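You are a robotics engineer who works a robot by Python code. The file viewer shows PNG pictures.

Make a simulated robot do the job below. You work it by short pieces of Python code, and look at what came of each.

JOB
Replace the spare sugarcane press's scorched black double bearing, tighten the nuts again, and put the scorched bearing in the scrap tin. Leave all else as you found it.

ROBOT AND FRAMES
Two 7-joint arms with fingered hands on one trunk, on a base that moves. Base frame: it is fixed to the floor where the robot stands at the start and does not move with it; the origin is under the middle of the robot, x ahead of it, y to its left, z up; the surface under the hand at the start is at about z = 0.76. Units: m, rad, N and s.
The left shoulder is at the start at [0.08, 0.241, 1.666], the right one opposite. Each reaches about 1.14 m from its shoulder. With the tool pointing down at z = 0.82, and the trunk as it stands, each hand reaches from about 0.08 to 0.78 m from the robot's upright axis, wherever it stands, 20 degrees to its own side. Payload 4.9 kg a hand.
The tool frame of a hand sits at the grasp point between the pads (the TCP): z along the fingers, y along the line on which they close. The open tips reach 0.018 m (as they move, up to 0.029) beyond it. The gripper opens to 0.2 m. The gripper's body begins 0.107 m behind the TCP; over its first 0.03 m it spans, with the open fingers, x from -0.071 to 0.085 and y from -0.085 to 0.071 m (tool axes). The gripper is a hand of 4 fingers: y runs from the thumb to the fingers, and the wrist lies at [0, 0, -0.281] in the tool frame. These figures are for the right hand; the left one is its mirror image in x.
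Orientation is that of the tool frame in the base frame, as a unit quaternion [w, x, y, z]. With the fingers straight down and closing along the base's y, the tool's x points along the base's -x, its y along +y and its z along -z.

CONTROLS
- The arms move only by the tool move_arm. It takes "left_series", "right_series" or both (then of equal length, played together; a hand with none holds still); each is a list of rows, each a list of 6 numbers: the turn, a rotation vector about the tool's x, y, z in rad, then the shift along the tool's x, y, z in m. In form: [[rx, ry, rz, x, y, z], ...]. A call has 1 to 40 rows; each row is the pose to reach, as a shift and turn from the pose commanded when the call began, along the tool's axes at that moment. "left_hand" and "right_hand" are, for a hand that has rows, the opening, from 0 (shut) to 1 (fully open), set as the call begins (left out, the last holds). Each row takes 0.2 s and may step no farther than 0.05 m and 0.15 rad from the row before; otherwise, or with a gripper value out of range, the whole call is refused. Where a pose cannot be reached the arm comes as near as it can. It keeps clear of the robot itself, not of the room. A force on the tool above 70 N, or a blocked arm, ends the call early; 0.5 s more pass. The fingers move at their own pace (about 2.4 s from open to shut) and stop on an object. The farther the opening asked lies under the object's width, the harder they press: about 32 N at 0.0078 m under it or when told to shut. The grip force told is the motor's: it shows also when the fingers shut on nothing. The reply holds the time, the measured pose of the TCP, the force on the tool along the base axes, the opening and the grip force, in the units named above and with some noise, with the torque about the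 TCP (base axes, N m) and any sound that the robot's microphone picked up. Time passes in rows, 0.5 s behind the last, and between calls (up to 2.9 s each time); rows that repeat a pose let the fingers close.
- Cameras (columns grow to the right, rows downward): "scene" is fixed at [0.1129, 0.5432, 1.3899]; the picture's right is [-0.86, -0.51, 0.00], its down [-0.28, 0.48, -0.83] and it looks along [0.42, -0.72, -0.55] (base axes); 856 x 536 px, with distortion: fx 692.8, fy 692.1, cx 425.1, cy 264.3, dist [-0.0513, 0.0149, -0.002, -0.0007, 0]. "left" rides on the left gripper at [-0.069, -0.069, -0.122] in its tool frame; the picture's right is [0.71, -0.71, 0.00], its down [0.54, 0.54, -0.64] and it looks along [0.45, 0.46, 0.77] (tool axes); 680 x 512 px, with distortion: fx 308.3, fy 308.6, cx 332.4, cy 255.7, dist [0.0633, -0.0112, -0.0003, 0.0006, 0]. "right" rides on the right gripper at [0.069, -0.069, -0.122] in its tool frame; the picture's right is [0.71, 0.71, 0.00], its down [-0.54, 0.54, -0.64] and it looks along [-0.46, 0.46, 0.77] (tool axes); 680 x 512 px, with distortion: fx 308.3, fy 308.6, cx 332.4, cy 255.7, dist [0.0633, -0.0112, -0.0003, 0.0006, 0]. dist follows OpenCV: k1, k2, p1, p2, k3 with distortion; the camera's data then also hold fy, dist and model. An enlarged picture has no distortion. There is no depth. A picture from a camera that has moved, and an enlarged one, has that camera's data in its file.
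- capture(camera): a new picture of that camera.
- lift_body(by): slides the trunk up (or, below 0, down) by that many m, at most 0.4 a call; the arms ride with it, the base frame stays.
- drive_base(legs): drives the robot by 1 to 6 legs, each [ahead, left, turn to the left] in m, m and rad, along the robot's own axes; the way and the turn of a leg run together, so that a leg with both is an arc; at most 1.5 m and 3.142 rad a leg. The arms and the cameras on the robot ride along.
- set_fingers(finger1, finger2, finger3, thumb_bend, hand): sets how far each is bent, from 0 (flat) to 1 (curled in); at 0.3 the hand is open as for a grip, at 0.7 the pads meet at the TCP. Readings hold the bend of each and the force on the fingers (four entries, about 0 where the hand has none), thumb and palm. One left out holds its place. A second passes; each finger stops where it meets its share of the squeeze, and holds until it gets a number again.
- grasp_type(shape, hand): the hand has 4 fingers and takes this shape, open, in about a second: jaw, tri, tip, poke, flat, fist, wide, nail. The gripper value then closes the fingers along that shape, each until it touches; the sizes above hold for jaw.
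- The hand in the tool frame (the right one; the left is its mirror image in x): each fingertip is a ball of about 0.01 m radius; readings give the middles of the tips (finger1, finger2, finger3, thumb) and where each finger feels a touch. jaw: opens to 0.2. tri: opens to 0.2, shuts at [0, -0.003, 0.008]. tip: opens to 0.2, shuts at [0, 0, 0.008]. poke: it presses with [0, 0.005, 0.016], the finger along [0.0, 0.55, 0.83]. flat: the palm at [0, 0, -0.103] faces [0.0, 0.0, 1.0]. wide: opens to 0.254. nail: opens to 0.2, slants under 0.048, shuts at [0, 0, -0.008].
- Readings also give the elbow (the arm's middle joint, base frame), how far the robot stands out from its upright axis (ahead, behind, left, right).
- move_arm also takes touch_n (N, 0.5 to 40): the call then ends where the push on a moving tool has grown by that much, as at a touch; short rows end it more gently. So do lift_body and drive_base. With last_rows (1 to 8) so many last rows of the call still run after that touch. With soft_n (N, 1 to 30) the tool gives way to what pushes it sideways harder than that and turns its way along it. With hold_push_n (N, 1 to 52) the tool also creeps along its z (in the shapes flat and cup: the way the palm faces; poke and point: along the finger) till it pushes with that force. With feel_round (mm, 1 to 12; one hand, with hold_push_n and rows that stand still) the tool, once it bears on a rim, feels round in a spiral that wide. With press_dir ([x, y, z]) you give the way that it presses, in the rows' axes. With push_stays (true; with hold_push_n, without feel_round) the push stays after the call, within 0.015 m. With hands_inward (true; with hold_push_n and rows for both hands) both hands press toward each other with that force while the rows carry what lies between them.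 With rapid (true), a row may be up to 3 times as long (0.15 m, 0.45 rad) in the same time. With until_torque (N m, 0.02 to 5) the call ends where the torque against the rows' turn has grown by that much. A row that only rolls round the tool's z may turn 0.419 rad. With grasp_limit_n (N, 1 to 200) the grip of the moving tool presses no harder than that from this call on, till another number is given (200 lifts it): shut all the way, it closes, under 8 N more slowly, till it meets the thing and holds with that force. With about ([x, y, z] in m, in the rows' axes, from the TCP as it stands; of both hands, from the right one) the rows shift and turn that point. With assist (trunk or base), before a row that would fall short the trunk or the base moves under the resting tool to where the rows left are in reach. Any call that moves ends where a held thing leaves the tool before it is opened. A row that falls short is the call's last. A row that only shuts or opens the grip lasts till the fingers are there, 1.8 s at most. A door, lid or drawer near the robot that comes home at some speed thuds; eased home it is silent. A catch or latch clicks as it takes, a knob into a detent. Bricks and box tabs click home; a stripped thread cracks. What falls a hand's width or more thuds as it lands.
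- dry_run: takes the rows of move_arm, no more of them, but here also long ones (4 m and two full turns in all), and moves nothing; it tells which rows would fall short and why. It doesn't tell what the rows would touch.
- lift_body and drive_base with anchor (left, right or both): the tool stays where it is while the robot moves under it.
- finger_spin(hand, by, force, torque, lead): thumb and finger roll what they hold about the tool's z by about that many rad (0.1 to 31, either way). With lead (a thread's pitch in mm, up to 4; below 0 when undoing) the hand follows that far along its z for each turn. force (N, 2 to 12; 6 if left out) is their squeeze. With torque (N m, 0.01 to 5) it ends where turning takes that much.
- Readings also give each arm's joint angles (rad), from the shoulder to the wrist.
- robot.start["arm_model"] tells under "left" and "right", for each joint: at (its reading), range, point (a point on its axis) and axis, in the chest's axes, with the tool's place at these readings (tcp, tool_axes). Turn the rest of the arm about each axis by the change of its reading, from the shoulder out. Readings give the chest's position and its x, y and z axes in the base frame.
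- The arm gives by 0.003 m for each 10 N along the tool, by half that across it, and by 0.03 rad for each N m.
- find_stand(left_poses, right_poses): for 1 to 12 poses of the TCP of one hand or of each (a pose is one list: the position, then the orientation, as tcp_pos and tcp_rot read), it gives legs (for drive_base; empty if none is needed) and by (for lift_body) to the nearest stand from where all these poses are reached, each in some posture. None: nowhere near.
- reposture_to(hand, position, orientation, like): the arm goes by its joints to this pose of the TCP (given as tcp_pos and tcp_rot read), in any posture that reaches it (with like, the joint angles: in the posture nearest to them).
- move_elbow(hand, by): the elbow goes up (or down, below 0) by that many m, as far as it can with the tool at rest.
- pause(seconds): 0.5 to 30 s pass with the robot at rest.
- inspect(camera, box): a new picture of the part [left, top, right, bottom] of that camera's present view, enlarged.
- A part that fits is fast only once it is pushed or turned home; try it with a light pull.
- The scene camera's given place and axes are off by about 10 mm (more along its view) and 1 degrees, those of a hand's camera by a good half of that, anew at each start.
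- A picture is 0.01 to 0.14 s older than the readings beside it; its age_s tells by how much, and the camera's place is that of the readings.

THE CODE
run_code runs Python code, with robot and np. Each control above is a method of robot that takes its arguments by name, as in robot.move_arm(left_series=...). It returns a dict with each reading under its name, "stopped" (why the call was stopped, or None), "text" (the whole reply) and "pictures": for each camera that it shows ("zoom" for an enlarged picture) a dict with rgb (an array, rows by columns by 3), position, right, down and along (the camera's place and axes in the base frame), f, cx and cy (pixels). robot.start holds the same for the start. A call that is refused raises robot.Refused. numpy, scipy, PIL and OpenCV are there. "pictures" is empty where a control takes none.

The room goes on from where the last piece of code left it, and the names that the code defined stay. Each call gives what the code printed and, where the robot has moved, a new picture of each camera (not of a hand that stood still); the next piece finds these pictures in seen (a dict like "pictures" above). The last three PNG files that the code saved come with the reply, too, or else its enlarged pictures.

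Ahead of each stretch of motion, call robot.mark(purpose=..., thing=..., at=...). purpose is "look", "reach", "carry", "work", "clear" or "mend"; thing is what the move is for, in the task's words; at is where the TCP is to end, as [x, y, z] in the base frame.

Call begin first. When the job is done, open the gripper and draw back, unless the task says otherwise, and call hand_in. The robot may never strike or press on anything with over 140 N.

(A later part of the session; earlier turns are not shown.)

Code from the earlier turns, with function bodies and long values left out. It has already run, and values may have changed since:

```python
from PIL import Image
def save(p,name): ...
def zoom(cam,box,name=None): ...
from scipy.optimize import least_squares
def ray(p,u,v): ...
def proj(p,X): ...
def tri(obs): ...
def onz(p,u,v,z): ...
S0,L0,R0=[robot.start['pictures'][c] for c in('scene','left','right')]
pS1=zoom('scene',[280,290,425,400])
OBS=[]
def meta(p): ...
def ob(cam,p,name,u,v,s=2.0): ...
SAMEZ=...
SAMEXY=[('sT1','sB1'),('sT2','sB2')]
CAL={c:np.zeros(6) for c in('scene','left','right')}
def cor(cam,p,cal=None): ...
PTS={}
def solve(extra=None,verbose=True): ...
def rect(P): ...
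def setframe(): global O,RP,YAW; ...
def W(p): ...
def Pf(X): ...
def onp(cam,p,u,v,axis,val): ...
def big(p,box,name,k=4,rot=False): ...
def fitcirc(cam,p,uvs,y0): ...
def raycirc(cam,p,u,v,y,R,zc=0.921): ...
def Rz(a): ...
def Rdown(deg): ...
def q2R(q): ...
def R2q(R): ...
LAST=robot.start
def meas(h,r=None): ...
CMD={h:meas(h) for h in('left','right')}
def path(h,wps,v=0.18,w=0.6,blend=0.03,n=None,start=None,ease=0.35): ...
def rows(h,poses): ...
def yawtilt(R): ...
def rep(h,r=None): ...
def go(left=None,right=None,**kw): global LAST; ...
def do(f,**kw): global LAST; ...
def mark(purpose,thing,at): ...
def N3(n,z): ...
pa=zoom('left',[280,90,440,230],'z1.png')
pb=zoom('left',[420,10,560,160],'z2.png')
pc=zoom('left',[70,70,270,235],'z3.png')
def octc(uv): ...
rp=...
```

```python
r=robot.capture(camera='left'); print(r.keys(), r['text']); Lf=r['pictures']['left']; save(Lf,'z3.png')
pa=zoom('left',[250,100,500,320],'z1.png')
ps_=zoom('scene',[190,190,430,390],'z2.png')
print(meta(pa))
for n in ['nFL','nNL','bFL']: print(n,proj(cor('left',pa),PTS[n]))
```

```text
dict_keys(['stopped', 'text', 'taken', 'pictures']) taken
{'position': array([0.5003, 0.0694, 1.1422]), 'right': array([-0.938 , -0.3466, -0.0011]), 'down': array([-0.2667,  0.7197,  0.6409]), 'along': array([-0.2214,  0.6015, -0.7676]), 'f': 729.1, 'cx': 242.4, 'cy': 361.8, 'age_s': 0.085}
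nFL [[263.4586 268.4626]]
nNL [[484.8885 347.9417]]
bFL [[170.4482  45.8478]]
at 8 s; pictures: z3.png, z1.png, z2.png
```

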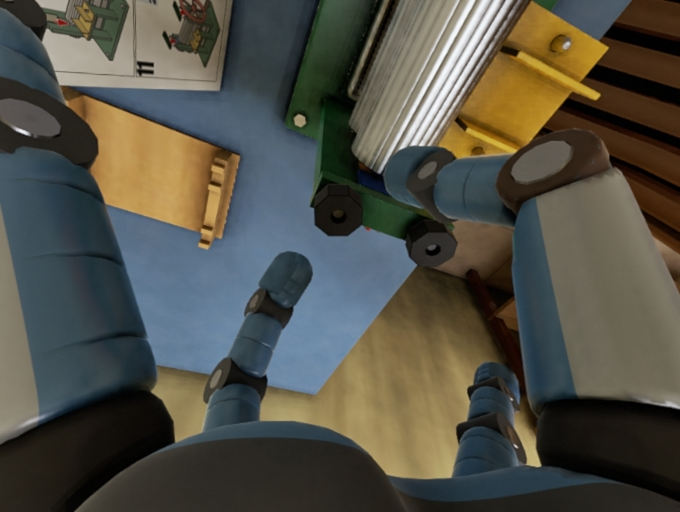

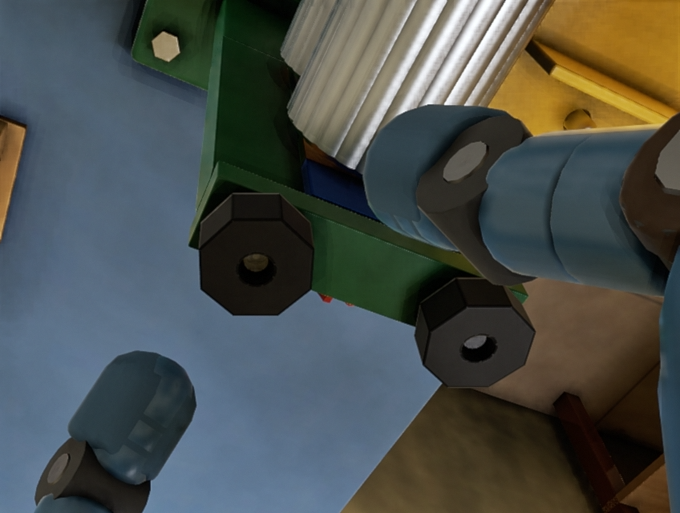

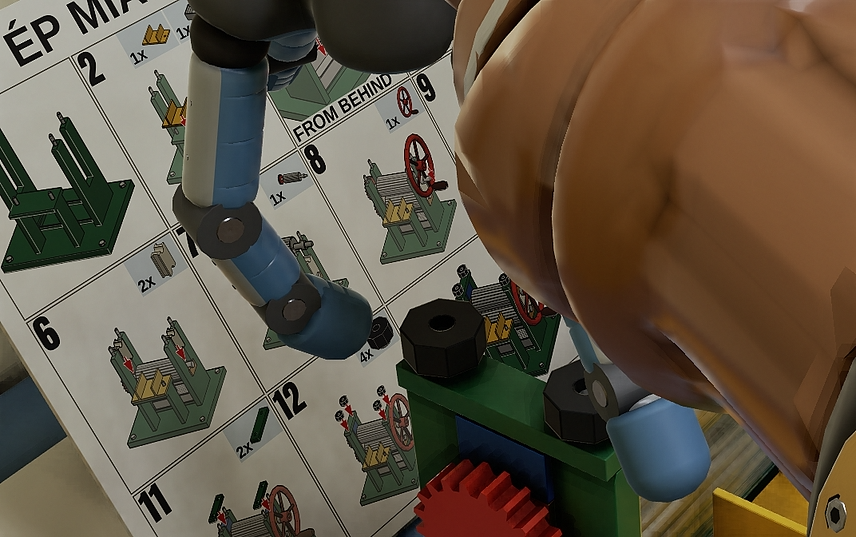

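```python
def ont(cam,p,u,v,h,axis,val,r=None):
    P,R=meas(h,r); o,d=ray(cor(cam,p),u,v); o=R.T@(o-P); d=R.T@d
    return o+d*(val-o[axis])/d[axis]
for a in [(pa,'nFL',257,269),(pa,'nNL',478,347),(pa,'bFL',165,46)]: ob('left',*a)
s=solve(rect); setframe(); print(O,np.degrees(YAW),PTS['nFL'],PTS['bFL'],PTS['sB1'])
print('scene: PIP',ont('scene',ps_,231,230,'left',0,0.013),'DIP',ont('scene',ps_,293,309,'left',0,0.012),'tip',ont('scene',ps_,338,323,'left',0,0.0),'base',ont('scene',ps_,230,40,'left',0,0.0))
print('left cam finger2: PIP',ont('left',Lf,215,380,'left',0,-0.013),'DIP',ont('left',Lf,256,302,'left',0,-0.012),'tip',ont('left',pa,148,398,'left',0,0))
print('left cam thumb: PIP',ont('left',Lf,541,162,'left',0,-0.013),'DIP',ont('left',pa,465,161,'left',0,-0.012),'tip',ont('left',pa,432,172,'left',0,0))
P,R=meas('left')
print(proj(cor('left',pa),[P+R@[0,0.035,0.008],P+R@[0,-0.035,0.008]]),proj(cor('scene',ps_),[P+R@[0,0.035,0.008],P+R@[0.1455,0,-0.0127]]))
```

```text
cost 13.915076706620182
{'scene': array([ 0.0035,  0.0025, -0.0107, -0.0029, -0.0118,  0.0015]), 'left': array([-0.0014,  0.0001, -0.0021,  0.0014, -0.0042, -0.0037]), 'right': array([ 0.0034, -0.0011, -0.0015,  0.0002,  0.004 , -0.004 ])}
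big left nFL [ 4.0543 -0.5097]
big left nNL [4.5118 0.8373]
big left bFL [ 4.6136 -0.0424]
[0.4296 0.0802 0.    ] -2.273783686789038 [0.4651 0.1584 0.9916] [0.4998 0.1832 0.7758] [ 0.7164 -0.3966  0.7556]
scene: PIP [ 0.013   0.069  -0.0458] DIP [ 0.012   0.0538 -0.0077] tip [0.     0.0355 0.0138] base [ 0.      0.0545 -0.1026]
left cam finger2: PIP [-0.013   0.0655 -0.0495] DIP [-0.012   0.0484 -0.0128] tip [0.     0.0371 0.0119]
left cam thumb: PIP [-0.013  -0.0808 -0.0495] DIP [-0.012  -0.0577 -0.0154] tip [ 0.     -0.0492  0.0117]
[[151.7647 404.4477]
 [377.476  226.246 ]] [[337.1308 308.981 ]
 [649.0906 459.0972]]
at 8 s; pictures: none, as the robot has not moved
```

```python
NUT={'FL':np.array([0.032,0.079]),'NL':np.array([-0.032,0.079]),'FR':np.array([0.032,-0.079]),'NR':np.array([-0.032,-0.079])}
def sync(h):
    CMD[h]=(meas(h)[0],CMD[h][1])
print(onp('left',pa,257,269,2,0.9916))
sync('left')
go(left=path('left',[(N3('FL',0.9945),Rdown(-22.5))],n=5),left_hand=0.21)
print(LAST['left_fingertips'],LAST['left_bend'],LAST['right_tcp_pos'],LAST['right_tcp_rot'],LAST['chest position'])
pa=zoom('left',[250,150,450,330],'z1.png')
ps_=zoom('scene',[240,260,400,380],'z2.png')
```

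```text
[0.0331 0.08   0.9916]
left t 9.2 P [0.0321 0.0795 0.9938] err mm [ 0.1  0.5 -0.7] yaw,tilt -22.44 [-0. -0.] F [0.3, -0.1, 0.1] T [0.01, 0.02, 0.03] w 0.0416 gf 0.1 ff [0.0, 0.0, 0.0, 0.0, 0.0, 0.0] stop None
["left joints allow a turn about the tool's z of: [5.934, -1.396]"]
[[-0.1412, 0.0, -0.009], [0.0005, 0.0323, 0.0084], [0.1444, -0.0001, -0.0132], [-0.0002, -0.0299, 0.0083]] [0.0, 0.61, 0.0, 0.62] [0.3609, -0.3417, 1.0341] [-0.001, 0.001, 1.0, 0.0] [0.0031, -0.0001, 1.6655]
at 9 s; pictures: scene, left, z1.png, z2.png
```

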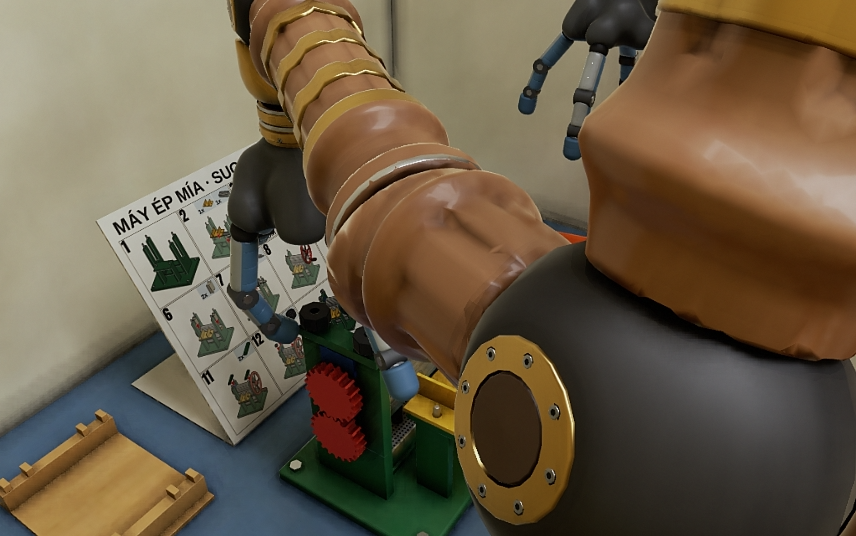

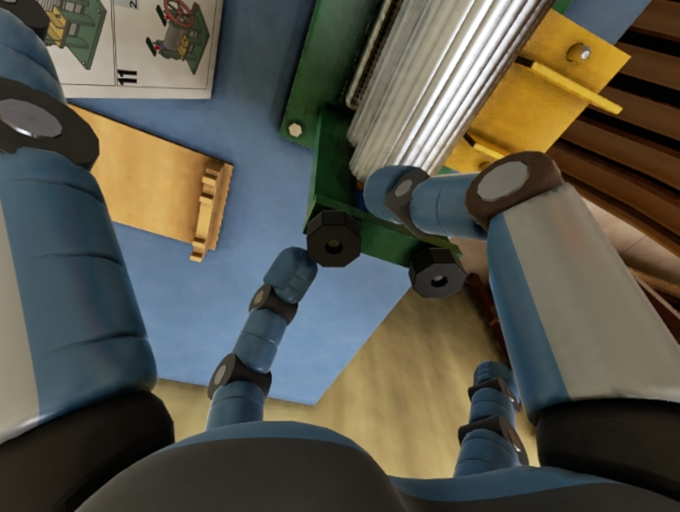

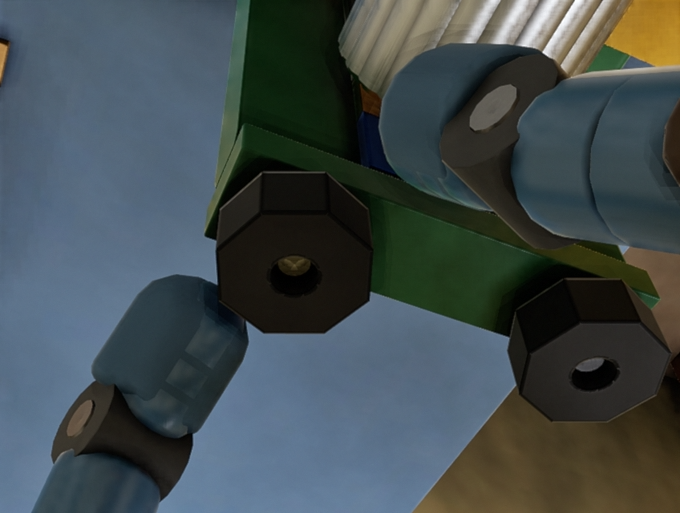

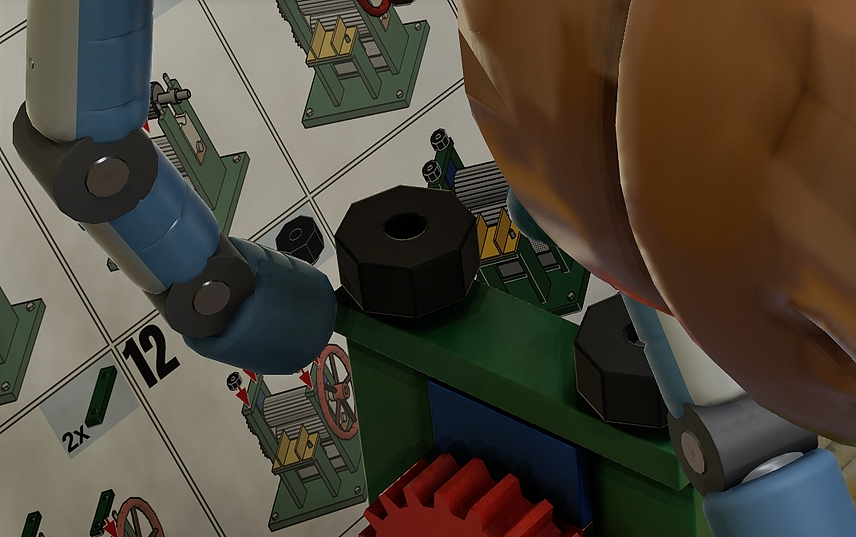

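```python
from PIL import ImageDraw
def overlay(cam,p,pts=(),balls=(),lines=(),name='z1.png',gamma=1):
    q=cor(cam,p); a=p['rgb'] if gamma==1 else (255*(p['rgb']/255.)**gamma).astype(np.uint8)
    im=Image.fromarray(a).copy(); d=ImageDraw.Draw(im)
    for X in pts:
        u,v=proj(q,X)[0]; d.line([u-4,v,u+4,v],fill=(255,255,0)); d.line([u,v-4,u,v+4],fill=(255,255,0))
    for X,r in balls:
        w=X-q['position']; w/=np.linalg.norm(w); a=np.cross(w,[0,0,1]); a/=np.linalg.norm(a); b=np.cross(w,a)
        t=np.linspace(0,2*np.pi,40); uv=proj(q,X+r*(np.outer(np.cos(t),a)+np.outer(np.sin(t),b))); d.line([tuple(x) for x in uv],fill=(0,255,255))
    for Ls in lines:
        d.line([tuple(x) for x in proj(q,np.array(Ls))],fill=(255,0,255))
    im.save(name)
def tipsW(h,r=None):
    r=r or LAST; P,R=meas(h,r); return [P+R@np.array(t) for t in r[h+'_fingertips']]
def octa(c,z,r=0.0151,a0=0): return [W([c[0]+r*np.cos(a),c[1]+r*np.sin(a),z]) for a in np.radians(a0+np.arange(0,361,45))]
T=tipsW('left')
ln=[octa(NUT['FL'],0.9916),octa(NUT['NL'],0.9916),octa(NUT['FL'],0.9766)]
overlay('left',pa,[N3('FL',0.9916)],[(T[1],0.01),(T[3],0.01)],ln,'z1.png',0.7)
overlay('scene',ps_,[N3('FL',0.9916)],[(T[1],0.01),(T[3],0.01)],ln,'z2.png',0.7)
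```

```text
at 9 s; pictures: z1.png, z2.png
```

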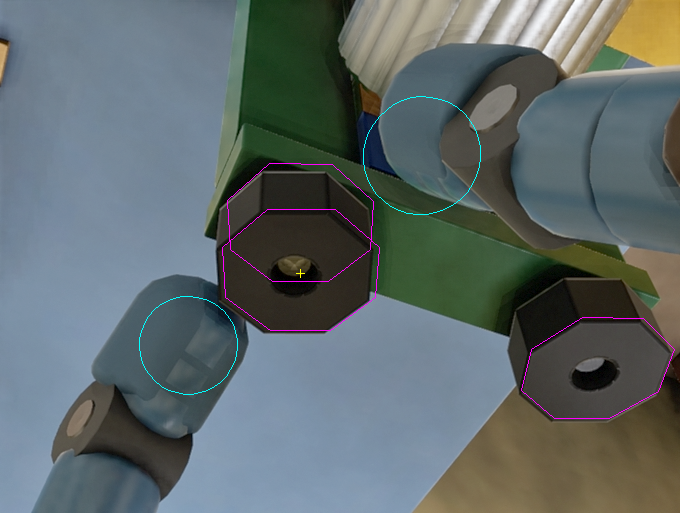

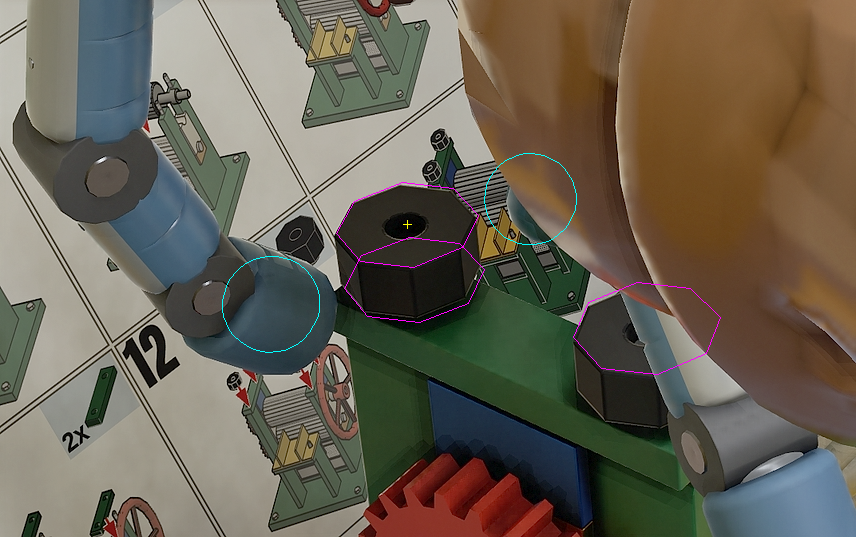

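```python
def hold(h,n=1): return [CMD[h]]*n
go(left=hold('left',1),left_hand=0.0,grasp_limit_n=8)
print(LAST['left_fingertips'],LAST['left_bend']); print(LAST['text'])
pa=zoom('left',[250,150,450,330]); ps_=zoom('scene',[240,260,400,380])
T=tipsW('left')
overlay('left',pa,[N3('FL',0.9916)],[(T[1],0.01),(T[3],0.01)],ln,'z1.png',0.7)
overlay('scene',ps_,[N3('FL',0.9916)],[(T[1],0.01),(T[3],0.01)],ln,'z2.png',0.7)
```

```text
left t 10.8 P [0.0324 0.0796 0.9936] err mm [ 0.4  0.6 -0.9] yaw,tilt -22.44 [-0. -0.] F [0.1, 0.6, 0.0] T [-0.01, -0.01, -0.01] w 0.0249 gf 8.3 ff [0.1, 7.1, 0.0, 0.0, 6.1, 0.0] stop None
["left joints allow a turn about the tool's z of: [5.934, -1.396]"]
[[-0.1334, 0.0002, -0.0024], [0.0001, 0.025, 0.0079], [0.1353, -0.0007, -0.0048], [-0.0004, -0.0174, 0.0077]] [0.14, 0.64, 0.12, 0.66]
t: 10.8
left_tcp_pos: [0.4652, 0.1585, 0.9936]
left_tcp_rot: [0.0, 0.214, 0.977, 0.0]
left_force: [0.1, 0.6, 0.0]
left_mean force: [0.28, 0.37, 0.17]
left_ft_torque: [-0.01, -0.01, -0.01]
left_width: 0.0249
left_grasp_force: 8.3
left_shape: tip
left_bend: [0.14, 0.64, 0.12, 0.66]
left_finger forces: [0.1, 7.1, 0.0, 0.0, 6.1, 0.0]
left_fingertips: [[-0.1334, 0.0002, -0.0024], [0.0001, 0.025, 0.0079], [0.1353, -0.0007, -0.0048], [-0.0004, -0.0174, 0.0077]]
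left_touch: [-, [-0.0003, 0.0184, 0.0082], -, [-0.0002, -0.0099, 0.0066]]
left_joint angles: [1.504, 0.417, -2.068, 1.95, 0.368, -1.728, 1.801]
left_elbow: [0.1259, 0.3996, 1.249]
right_tcp_pos: [0.3611, -0.3413, 1.0342]
right_tcp_rot: [-0.001, 0.001, 1.0, 0.0]
right_force: [-0.4, 0.3, -0.5]
right_mean force: [0.04, 0.1, 0.14]
right_ft_torque: [-0.03, 0.04, 0.0]
right_width: 0.1998
right_grasp_force: 0.0
right_shape: jaw
right_bend: [0.3, 0.3, 0.3, 0.3]
right_finger forces: [0.0, 0.0, 0.0, 0.0, 0.0, 0.1]
right_fingertips: [[0.1089, -0.0006, 0.0073], [0.0, 0.1095, 0.008], [-0.1087, -0.0005, 0.0082], [0.0001, -0.1107, 0.0077]]
right_joint angles: [0.068, -0.349, 0.208, 2.215, 0.075, -1.873, -1.812]
right_elbow: [-0.0355, -0.2433, 1.2299]
left joints allow a turn about the tool's z of: [5.934, -1.396]
trunk travel left (down, up): [-0.684, 0.156]
robot x, y, heading: [-0.0016, -0.0023, -0.002]
stands out: [0.601, 0.3, 0.487, 0.462]
chest position: [0.0034, 0.0004, 1.6654]
chest axes: [[1.0, 0.0, -0.002], [0.0, 1.0, -0.0002], [0.002, 0.0002, 1.0]]
at 11 s; pictures: scene, left, z1.png, z2.png
```

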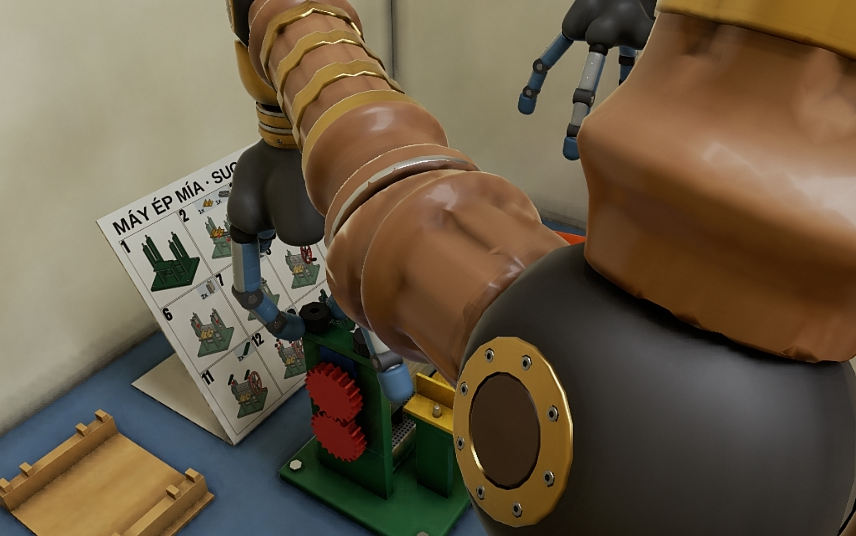

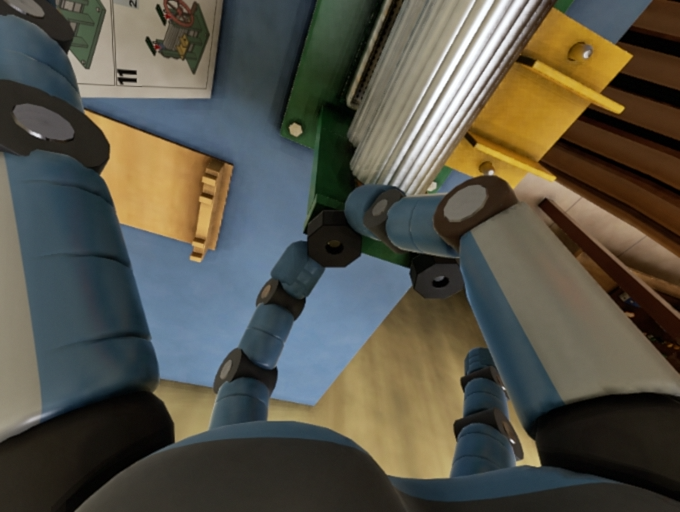

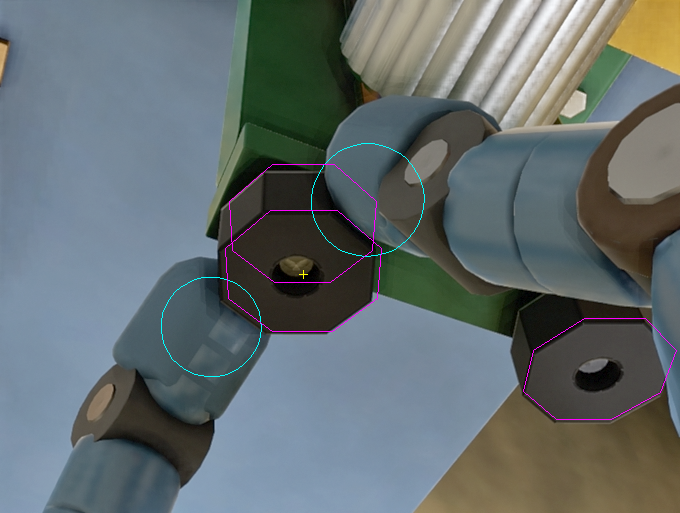

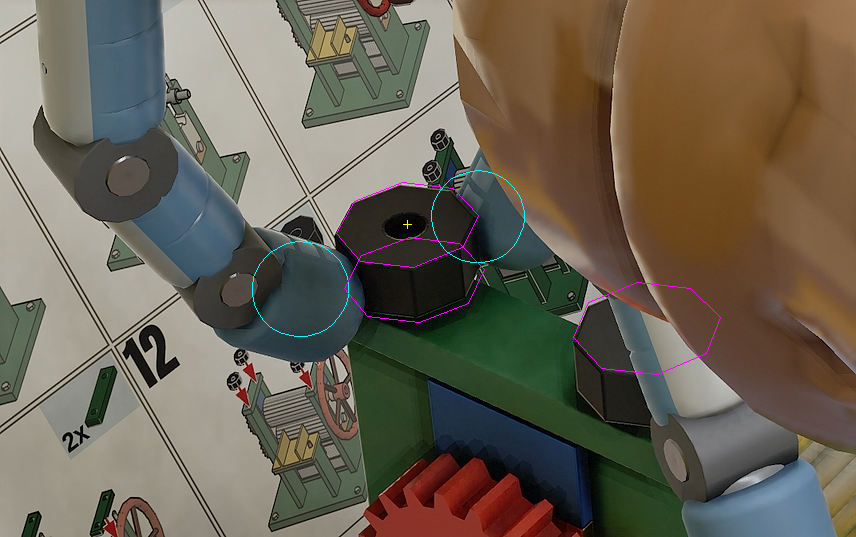

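```python
TOUCH=[('nFL',meas('left')[0],meas('left')[1][:,1],0.0042)]
def sheet(p,cs,name,hw=45,k=4):
    im=Image.fromarray(p['rgb']); out=Image.new('RGB',(4*2*hw*k,2*2*hw*k))
    for i,(u,v) in enumerate(cs):
        c=im.crop((u-hw,v-hw,u+hw,v+hw)).resize((2*hw*k,2*hw*k),Image.BICUBIC)
        d=ImageDraw.Draw(c); m=(hw+.5)*k; d.line([m-5,m,m+5,m],fill=(255,255,0)); d.line([m,m-5,m,m+5],fill=(255,255,0))
        out.paste(c,((i%4)*2*hw*k,(i//4)*2*hw*k))
    out.save(name)
cL=[(98,44),(598,41),(60,128),(640,124),(204,349),(478,346),(184,415),(498,410)]
cR=[(35,35),(547,40),(0,122),(577,124),(177,348),(454,348),(154,414),(474,414)]
sheet(L0,cL,'z1.png'); sheet(R0,cR,'z2.png')
```

```text
at 11 s; pictures: z1.png, z2.png
```

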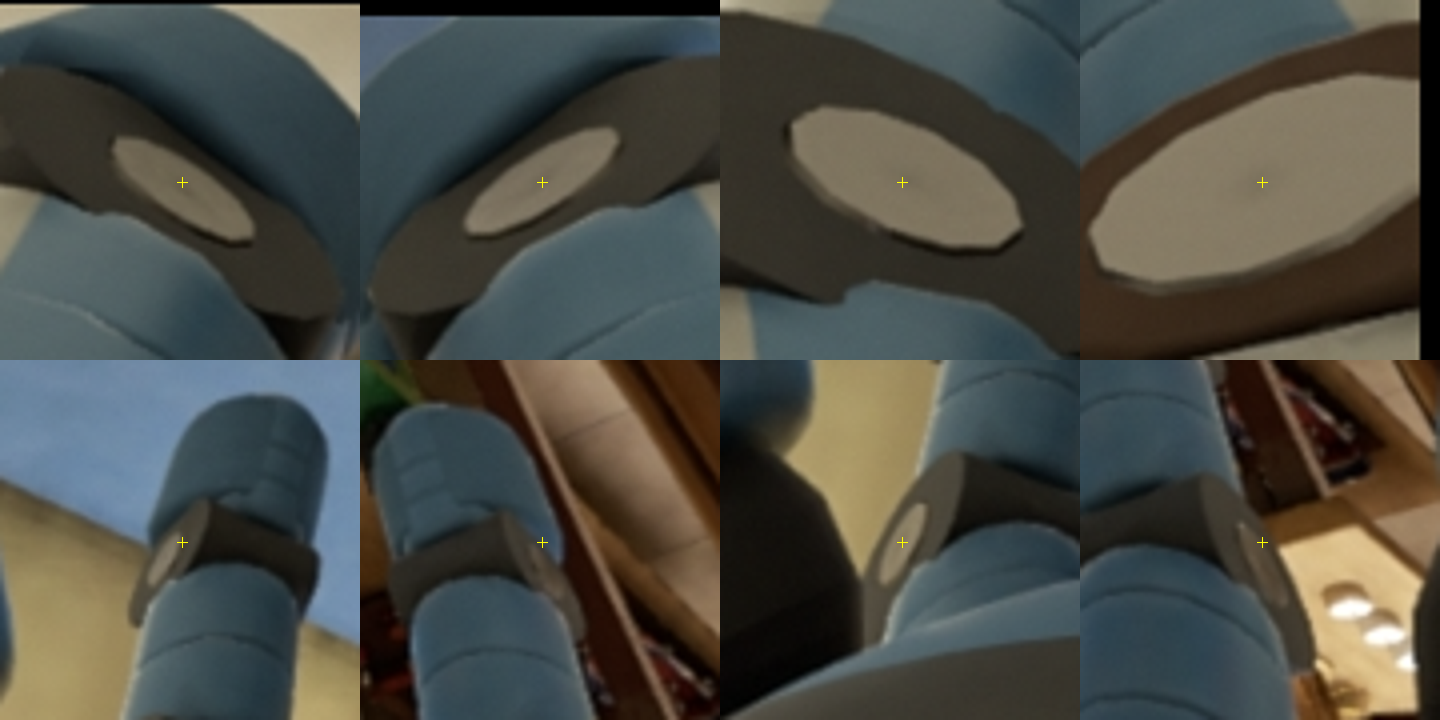

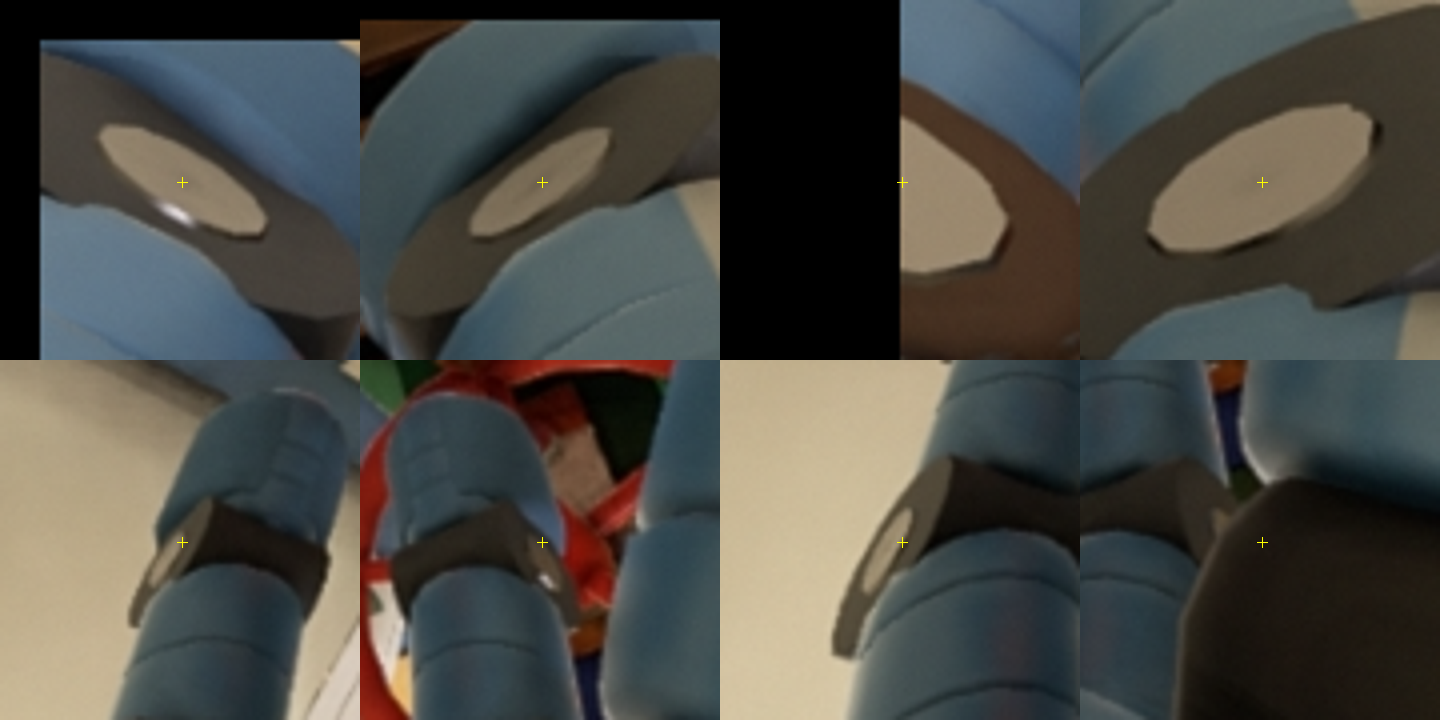

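```python
CAPS=[('left',L0,'D',(-1,0),(0,-1),98.2,45.5),('left',L0,'T',(0,-1),(-1,0),598,41),('left',L0,'P',(-1,0),(0,-1),60.7,127),
('left',L0,'D',(0,1),(-1,0),200,353.5),('left',L0,'D',(1,0),(0,-1),478.5,354),('left',L0,'P',(0,1),(-1,0),184.5,415),('left',L0,'P',(1,0),(0,-1),498.5,415.7),
('right',R0,'T',(0,-1),(1,0),35,34.5),('right',R0,'D',(1,0),(0,-1),546.5,40.5),('right',R0,'P',(1,0),(0,-1),576.5,123),
('right',R0,'D',(-1,0),(0,-1),173,352.5),('right',R0,'D',(0,1),(1,0),454.5,353.5),('right',R0,'P',(-1,0),(0,-1),150.5,416)]
GEO=np.array([0.107,-0.017,0.012,0.095,-0.055,0.013,0.012])
NUIS={}
def pkey(c,p): return (c,)+tuple(np.round(p['position'],4))+tuple(np.round(p['along'],4))
def solve(extra=None,verbose=True):
    global GEO
    names=sorted({o[4] for o in OBS}); ix={n:i for i,n in enumerate(names)}
    X0=[]
    for n in names:
        os_=[(cor(o[0],o[1]),o[2],o[3]) for o in OBS if o[4]==n]
        X0.append(PTS[n] if n in PTS else (tri(os_)[0] if len(os_)>1 else onz(*os_[0],0.85)))
    cams=list(CAL); keys=sorted({pkey(o[0],o[1]) for o in OBS if o[0]!='scene'}); kx={k:i for i,k in enumerate(keys)}
    groups={}
    for i,o in enumerate(OBS): groups.setdefault((pkey(o[0],o[1]),o[1]['f'],o[1]['cx'],o[1]['cy']),[]).append(i)
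    nP=3*len(names)
    def res(x):
        cal={c:x[6*i:6*i+6] for i,c in enumerate(cams)}; P=x[18:18+nP].reshape(-1,3); geo=x[18+nP:25+nP]; nu=x[25+nP:].reshape(-1,6)
        ro=np.zeros((len(OBS),2))
        for k,ii in groups.items():
            c,p=OBS[ii[0]][:2]; e=cal[c]+(nu[kx[k[0]]] if c!='scene' else 0)
            uv=proj(cor(c,p,e),P[[ix[OBS[i][4]] for i in ii]])
            ro[ii]=(uv-np.array([OBS[i][2:4] for i in ii]))/np.array([[OBS[i][5]] for i in ii])
        r=list(ro.ravel())
        q={h:cor(h,robot.start['pictures'][h],cal[h]) for h in('left','right')}
        for h,p,t,a,b,u,v in CAPS:
            g={'D':geo[:3],'P':geo[3:6],'T':[geo[0],geo[1],geo[6]]}[t]; P0,R_=meas(h,robot.start)
            r+=list((proj(q[h],P0+R_@np.r_[np.array(a)*g[0]+np.array(b)*g[2],g[1]])[0]-[u,v])/1.3)
        r+=list((geo[[2,5,6]]-[0.012,0.013,0.012])/0.002)
        for g in SAMEZ:
            g=[n for n in g if n in ix]
            for n in g[1:]: r.append((P[ix[n],2]-P[ix[g[0]],2])/0.0003)
        for a,b in SAMEXY: r+=list((P[ix[a],:2]-P[ix[b],:2])/0.0003)
        for n,p0,ax,val in TOUCH: r.append(((P[ix[n]]-p0)@ax-val)/0.0004)
        r+=list(cal['scene']/np.array([.007,.007,.014,.011,.011,.011]))
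        for c in('left','right'): r+=list(cal[c]/np.array([.004,.004,.007,.007,.007,.007]))
        r+=list((nu/np.array([.0002]*3+[.0008]*3)).ravel())
        if extra: r+=list(extra({n:P[ix[n]] for n in names}))
        return np.array(r)
    x0=np.concatenate([CAL[c] for c in cams]+X0+[GEO]+[NUIS.get(k,np.zeros(6)) for k in keys])
    s=least_squares(res,x0,loss='soft_l1',f_scale=2,x_scale=0.01,max_nfev=25)
    for i,c in enumerate(cams): CAL[c]=s.x[6*i:6*i+6]
    for n in names: PTS[n]=s.x[18+3*ix[n]:21+3*ix[n]]
    GEO=s.x[18+nP:25+nP]
    for k in keys: NUIS[k]=s.x[25+nP+6*kx[k]:31+nP+6*kx[k]]
    if verbose:
        print('cost',s.cost); print(CAL,GEO)
        r=res(s.x)
        for i,o in enumerate(OBS):
            if np.hypot(*r[2*i:2*i+2])>1.5: print('big',o[0],o[4],r[2*i:2*i+2]*o[5])
        print('caps',r[2*len(OBS):2*len(OBS)+2*len(CAPS)].round(1))
        print('touch',[round(float((PTS[n]-p0)@ax-val),4) for n,p0,ax,val in TOUCH])
        C=np.linalg.inv(s.jac.T@s.jac); i=18+3*ix['nFL']; print('sd nFL',np.sqrt(np.diag(C))[i:i+3])
    return s
ob('left',pa,'nFL',297,275); ob('left',pa,'nNL',598,374)
s=solve(rect); setframe(); print(O,np.degrees(YAW),PTS['nFL'],PTS['bFL'],PTS['sB1'],PTS['poBL'],Pf(PTS['nFL']))
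```

```text
cost 21.567049886887236
{'scene': array([-0.0028,  0.0032, -0.0072, -0.0049, -0.0085,  0.0039]), 'left': array([-0.0035,  0.0023,  0.0021,  0.002 , -0.0062, -0.0005]), 'right': array([ 0.011 ,  0.0019,  0.0065, -0.0029,  0.0001, -0.0012])} [ 0.1034 -0.0189  0.0098  0.0905 -0.0567  0.0105  0.0102]
big left nFL [ 1.3006 -2.8051]
caps [ 0.1 -0.1 -0.5  0.3 -0.1 -0.8  0.2 -0.   0.9  0.4  0.3  0.1 -0.2  0.9  0.3 -0.2  0.7 -0.2 -0.4  0.3 -0.2  0.3 -0.4 -0.2 -0.  -0.1]
touch [-0.0002]
sd nFL [0.0004 0.0005 0.0036]
[0.4311 0.085  0.    ] -2.5376552341339824 [0.4667 0.1623 0.9916] [0.5012 0.1867 0.7775] [ 0.7126 -0.3875  0.7574] [0.5911 0.1926 0.763 ] [0.0321 0.0787 0.9916]
at 11 s; pictures: none, as the robot has not moved
```

```python
sync('left')
go(left=path('left',[(N3('FL',0.9945),Rdown(-22.5))],n=2),left_hand=0.18,grasp_limit_n=200)
mark('work','far left nut',N3('FL',0.996))
r=do('finger_spin',hand='left',by=-6.28,force=10,lead=-1.5); print(r['text'])
pa=zoom('left',[250,150,450,330]); ps_=zoom('scene',[240,260,400,380])
ln=[octa(NUT['FL'],0.9916),octa(NUT['NL'],0.9916)]
overlay('left',pa,[N3('FL',0.9916)],[],ln,'z1.png',0.7)
overlay('scene',ps_,[N3('FL',0.9916)],[],ln,'z2.png',0.7)
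```

```text
left t 11.8 P [0.0324 0.078  0.9958] err mm [ 0.4 -1.   1.3] yaw,tilt -22.17 [-0. -0.] F [-0.2, -1.1, -0.2] T [-0.02, 0.01, 0.0] w 0.0328 gf 0.1 ff [0.1, 0.0, 0.0, 0.0, 0.3, 0.1] stop None
["left joints allow a turn about the tool's z of: [5.934, -1.396]"]
['fingers rolled: -6.283', 'strokes: 3']
t: 52.8
left_tcp_pos: [0.4657, 0.1601, 0.9976]
left_tcp_rot: [0.001, 0.218, 0.976, 0.001]
left_force: [-0.2, -0.5, 0.3]
left_mean force: [-0.14, 0.01, -0.1]
left_ft_torque: [0.0, -0.01, 0.0]
left_width: 0.0522
left_grasp_force: 0.0
left_shape: tip
left_bend: [0.0, 0.59, 0.0, 0.6]
left_finger forces: [0.1, 0.1, 0.0, 0.1, 0.0, 0.0]
left_fingertips: [[-0.1461, 0.0004, -0.013], [0.0001, 0.0374, 0.0081], [0.1458, -0.0001, -0.0126], [-0.0003, -0.0367, 0.0072]]
left_joint angles: [1.44, 0.469, -2.047, 1.955, 0.415, -1.71, 1.848]
left_elbow: [0.143, 0.4218, 1.2564]
right_tcp_pos: [0.361, -0.3414, 1.0341]
right_tcp_rot: [-0.001, 0.001, 1.0, 0.0]
right_force: [1.1, -0.8, -0.1]
right_mean force: [-0.21, 0.14, -0.01]
right_ft_torque: [-0.01, -0.03, 0.01]
right_width: 0.1998
right_grasp_force: 0.0
right_shape: jaw
right_bend: [0.3, 0.3, 0.3, 0.3]
right_finger forces: [0.0, 0.0, 0.0, 0.0, 0.0, 0.0]
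right_fingertips: [[0.1089, -0.0006, 0.0073], [0.0, 0.1095, 0.008], [-0.1087, -0.0005, 0.0082], [0.0001, -0.1107, 0.0077]]
right_joint angles: [0.068, -0.349, 0.208, 2.215, 0.075, -1.873, -1.812]
right_elbow: [-0.0355, -0.2433, 1.2299]
trunk travel left (down, up): [-0.684, 0.156]
robot x, y, heading: [-0.0016, -0.0023, -0.002]
stands out: [0.615, 0.3, 0.507, 0.463]
chest position: [0.0032, 0.0003, 1.6653]
chest axes: [[1.0, 0.0, -0.0019], [0.0, 1.0, -0.0001], [0.0019, 0.0001, 1.0]]
fingers rolled: -6.283
strokes: 3
at 53 s; pictures: scene, left, z1.png, z2.png
```

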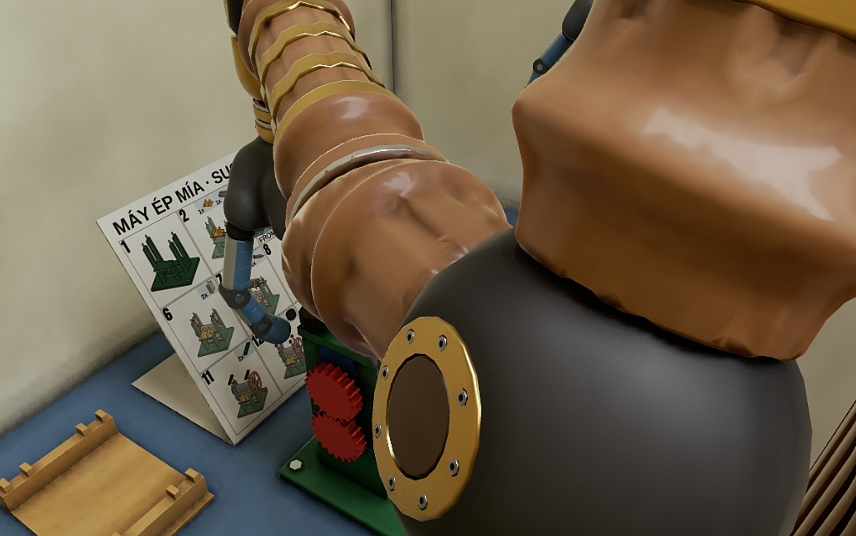

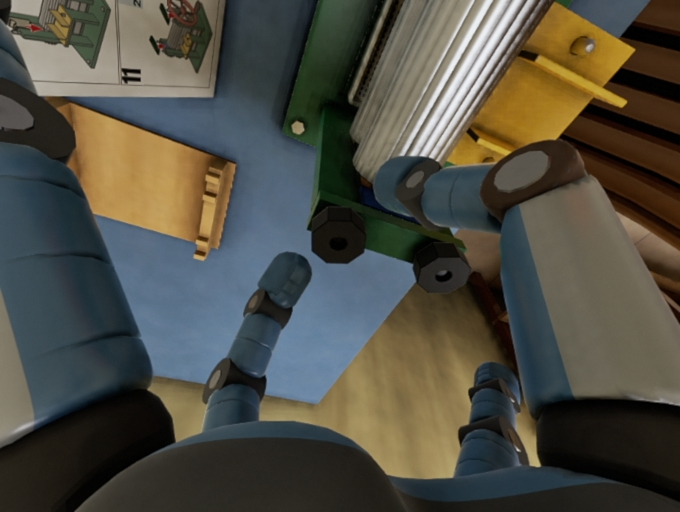

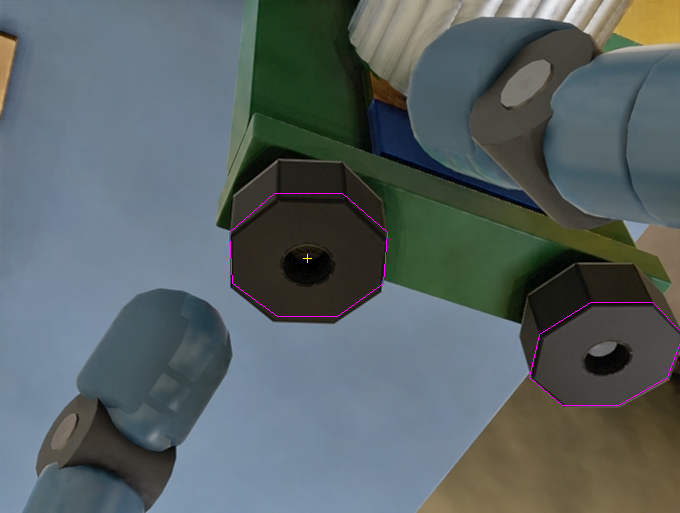

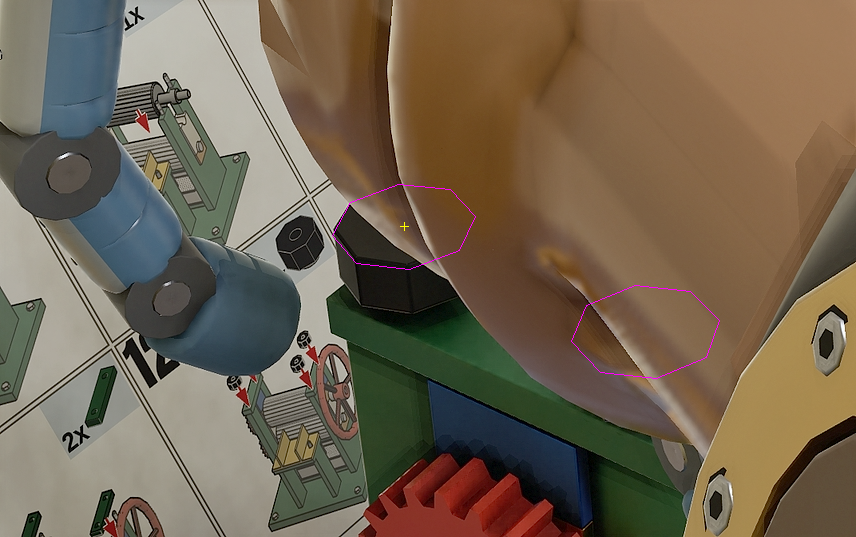

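```python
def touches(h,r=None):
    r=r or LAST
    t=r.get(h+'_touch')
    return t
def roll(h,ddeg,dpos=np.zeros(3),pre=0,post=0,step=0.40,**kw):
    """turn about the vertical by ddeg (+ = anticlockwise from above), shifting by dpos (base) on the way"""
    global LAST
    p0,R0_=CMD[h]; a=np.radians(ddeg); n=int(np.ceil(abs(a)/step))+1
    w=np.ones(n); w[0]=w[-1]=0.5; f=np.cumsum(w)/w.sum()
    d=R0_.T@np.asarray(dpos,float)
    rs=[[0.]*6]*pre+[[0.,0.,float(-a*k),*map(float,d*k)] for k in f]
    rs+=[rs[-1]]*post
    r=robot.move_arm(**{h+'_series':rs},**kw); LAST=r
    CMD[h]=(p0+dpos,R0_@Rz(-a)) if r['stopped'] is None and 'hold_push_n' not in kw else meas(h,r)
    rep(h); print('   j7',r[h+'_joint angles'][6],'touch',r.get(h+'_touch'))
    return r
CMD['left']=(meas('left')[0],Rdown(yawtilt(meas('left')[1])[0]))
y0=yawtilt(CMD['left'][1])[0]
try:
    roll('left',-292.5-y0,N3('FL',0.998)-CMD['left'][0],left_hand=0.19)
    go(left=hold('left'),left_hand=0.0,grasp_limit_n=10); print(LAST['left_touch'],LAST['left_fingertips'],LAST['left_elbow'])
except robot.Refused as e: print('refused',e)
```

```text
left t 55.9 P [0.0329 0.0792 0.9973] err mm [ 0.9  0.2 -0.7] yaw,tilt 67.12 [-0.47  0.11] F [0.1, 0.5, -0.6] T [-0.04, 0.02, 0.01] w 0.0375 gf 0.0 ff [0.0, 0.0, 0.0, 0.0, 0.0, 0.0] stop None
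   j7 -1.822 touch None
left t 58.1 P [0.0327 0.0795 0.9967] err mm [ 0.7  0.5 -1.3] yaw,tilt 67.37 [-0.38  0.17] F [0.3, -2.1, -0.1] T [-0.03, -0.02, -0.02] w 0.023 gf 9.8 ff [0.1, 7.9, 0.0, 0.0, 9.2, 0.0] stop None
["left joints allow a turn about the tool's z of: [1.222, -6.109]"]
[None, [0.0003, 0.014, 0.0079], None, [-0.0005, -0.0149, 0.0082]] [[-0.1192, -0.0006, 0.0052], [0.0003, 0.0207, 0.0076], [0.1171, -0.0002, 0.0057], [0.0005, -0.0207, 0.008]] [0.4794, 0.4381, 1.5932]
at 58 s; pictures: scene, left
```

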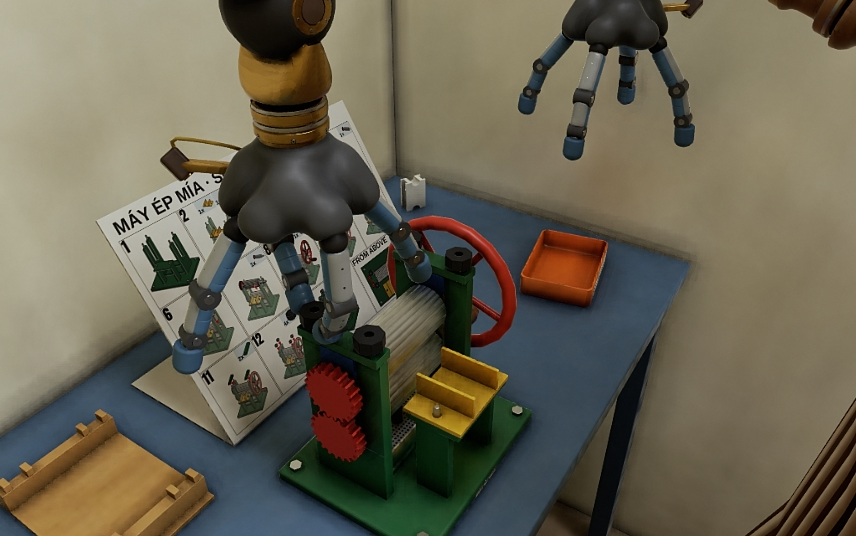

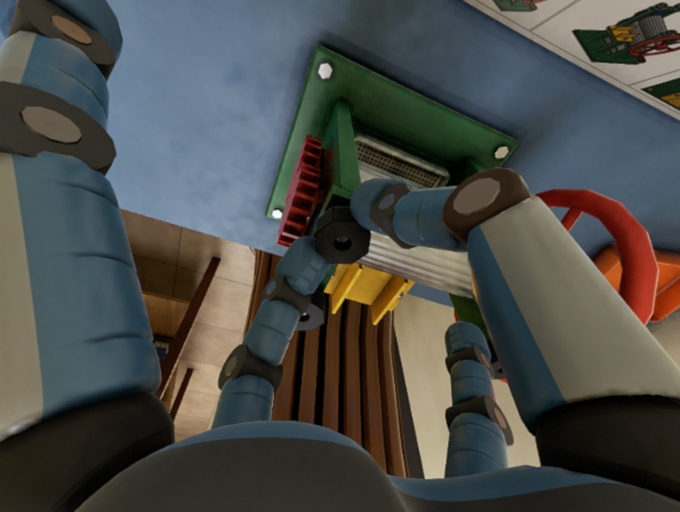

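```python
print(LAST['left_joint angles'],LAST['left_bend'])
P_,R_=meas('left'); TOUCH.append(('nFL',P_,R_[:,1],-0.0004))
pa=zoom('left',[255,40,420,290]); pb=zoom('left',[420,110,670,340])
overlay('left',pa,[PTS[n] for n in('bFL','bNL','trNL','trNR')]+[N3('FL',0.9931)],[],[octa(NUT['FL'],0.9931)],'z1.png',0.7)
overlay('left',pb,[PTS[n] for n in('bFR',)],[],[],'z2.png',0.7)
for n in('bFL','bNL','trNL','trNR'): print(n,proj(cor('left',pa),PTS[n]))
print(proj(cor('left',pb),PTS['bFR']))
```

```text
[0.517, 1.478, -2.52, 1.963, 0.958, -0.777, -1.817] [0.24, 0.66, 0.25, 0.65]
bFL [[314.6435  56.4637]]
bNL [[213.6324 350.8822]]
trNL [[282.4764 505.7516]]
trNR [[451.9305 553.8901]]
[[305.4052  92.2611]]
at 58 s; pictures: z1.png, z2.png
```

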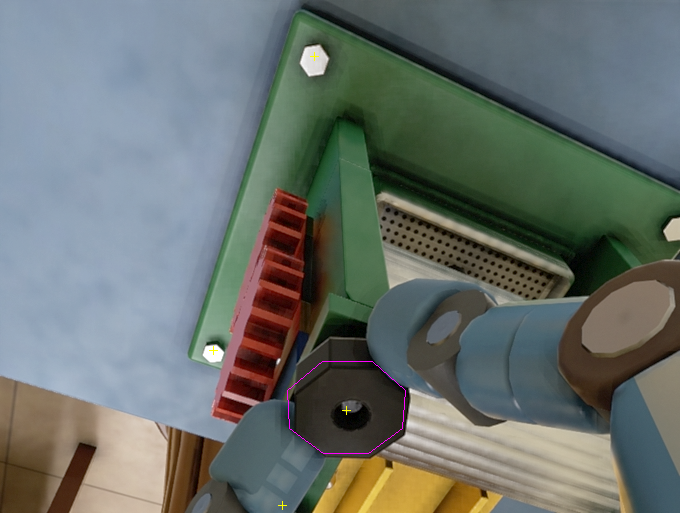

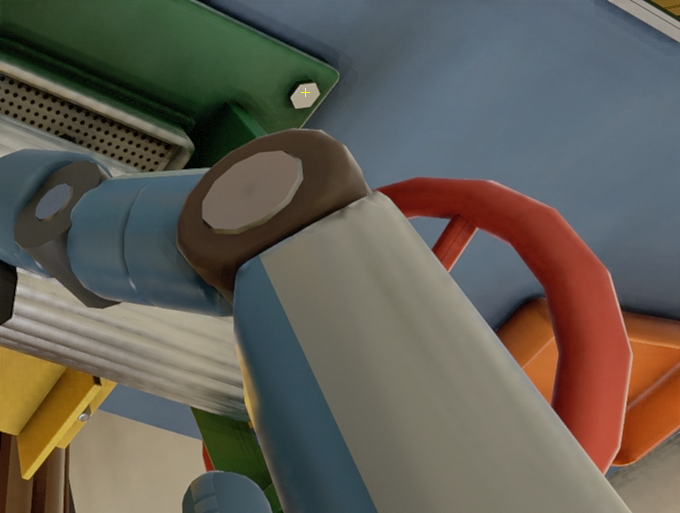

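```python
for a in [(pa,'bFL',314,60),(pa,'bNL',213,353),(pb,'bFR',304,95)]: ob('left',*a)
PITCH=0.0015
def up(deg): return np.array([0,0,PITCH*deg/360])
CMD['left']=(CMD['left'][0]+(N3('FL',0)-meas('left')[0])*[0,0,0],CMD['left'][1])
roll('left',225,up(225),post=0); print(LAST['left_elbow'],LAST['left_bend'],LAST['left_fingertips'])
roll('left',-270,pre=1,left_hand=0.18); print(LAST['left_elbow'],LAST['left_bend'])
roll('left',270,up(270),pre=1,left_hand=0.0); print(LAST['left_elbow'],LAST['left_bend'])
pa=zoom('left',[250,150,450,330]); ps_=zoom('scene',[260,270,400,380])
ln=[octa(NUT['FL'],0.9916),octa(NUT['NL'],0.9916),octa(NUT['FL'],0.9951)]
overlay('left',pa,[N3('FL',0.9916)],[],ln,'z1.png',0.7)
overlay('scene',ps_,[N3('FL',0.9916)],[],ln,'z2.png',0.7)
```

```text
left t 60.8 P [0.0329 0.0783 0.9984] err mm [ 0.9 -0.7 -0.5] yaw,tilt -67.19 [0.1  0.35] F [1.2, -5.2, 1.5] T [-0.05, 0.02, -0.04] w 0.023 gf 10.0 ff [0.0, 8.9, 0.0, 0.1, 9.4, 0.0] stop None
   j7 1.108 touch [None, [-0.0006, 0.0143, 0.0078], None, [-0.0012, -0.0142, 0.0081]]
[0.149, 0.4319, 1.2647] [0.26, 0.66, 0.27, 0.65] [[-0.1151, -0.0006, 0.0068], [-0.0009, 0.0211, 0.0084], [0.1153, 0.0003, 0.006], [0.0005, -0.0207, 0.008]]
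left t 65.5 P [0.0326 0.0791 0.9981] err mm [ 0.6  0.1 -0.8] yaw,tilt 22.24 [-0.15  0.21] F [-0.6, 0.1, 0.3] T [-0.02, 0.02, -0.02] w 0.034 gf 0.0 ff [0.0, 0.1, 0.0, 0.0, 0.0, 0.0] stop None
   j7 -2.56 touch None
[0.488, 0.4197, 1.605] [0.0, 0.63, 0.0, 0.63]
left t 69.6 P [0.0328 0.0781 1.0008] err mm [ 0.8 -0.9  0.7] yaw,tilt -67.1 [-0.19  0.13] F [1.0, -6.1, 0.4] T [-0.04, 0.03, -0.02] w 0.0224 gf 10.5 ff [0.0, 9.3, 0.1, 0.0, 10.2, 0.0] stop None
   j7 0.993 touch [None, [0.0003, 0.0125, 0.0082], None, [-0.0013, -0.0144, 0.0089]]
[0.1236, 0.3963, 1.2455] [0.26, 0.66, 0.26, 0.66]
at 70 s; pictures: scene, left, z1.png, z2.png
```

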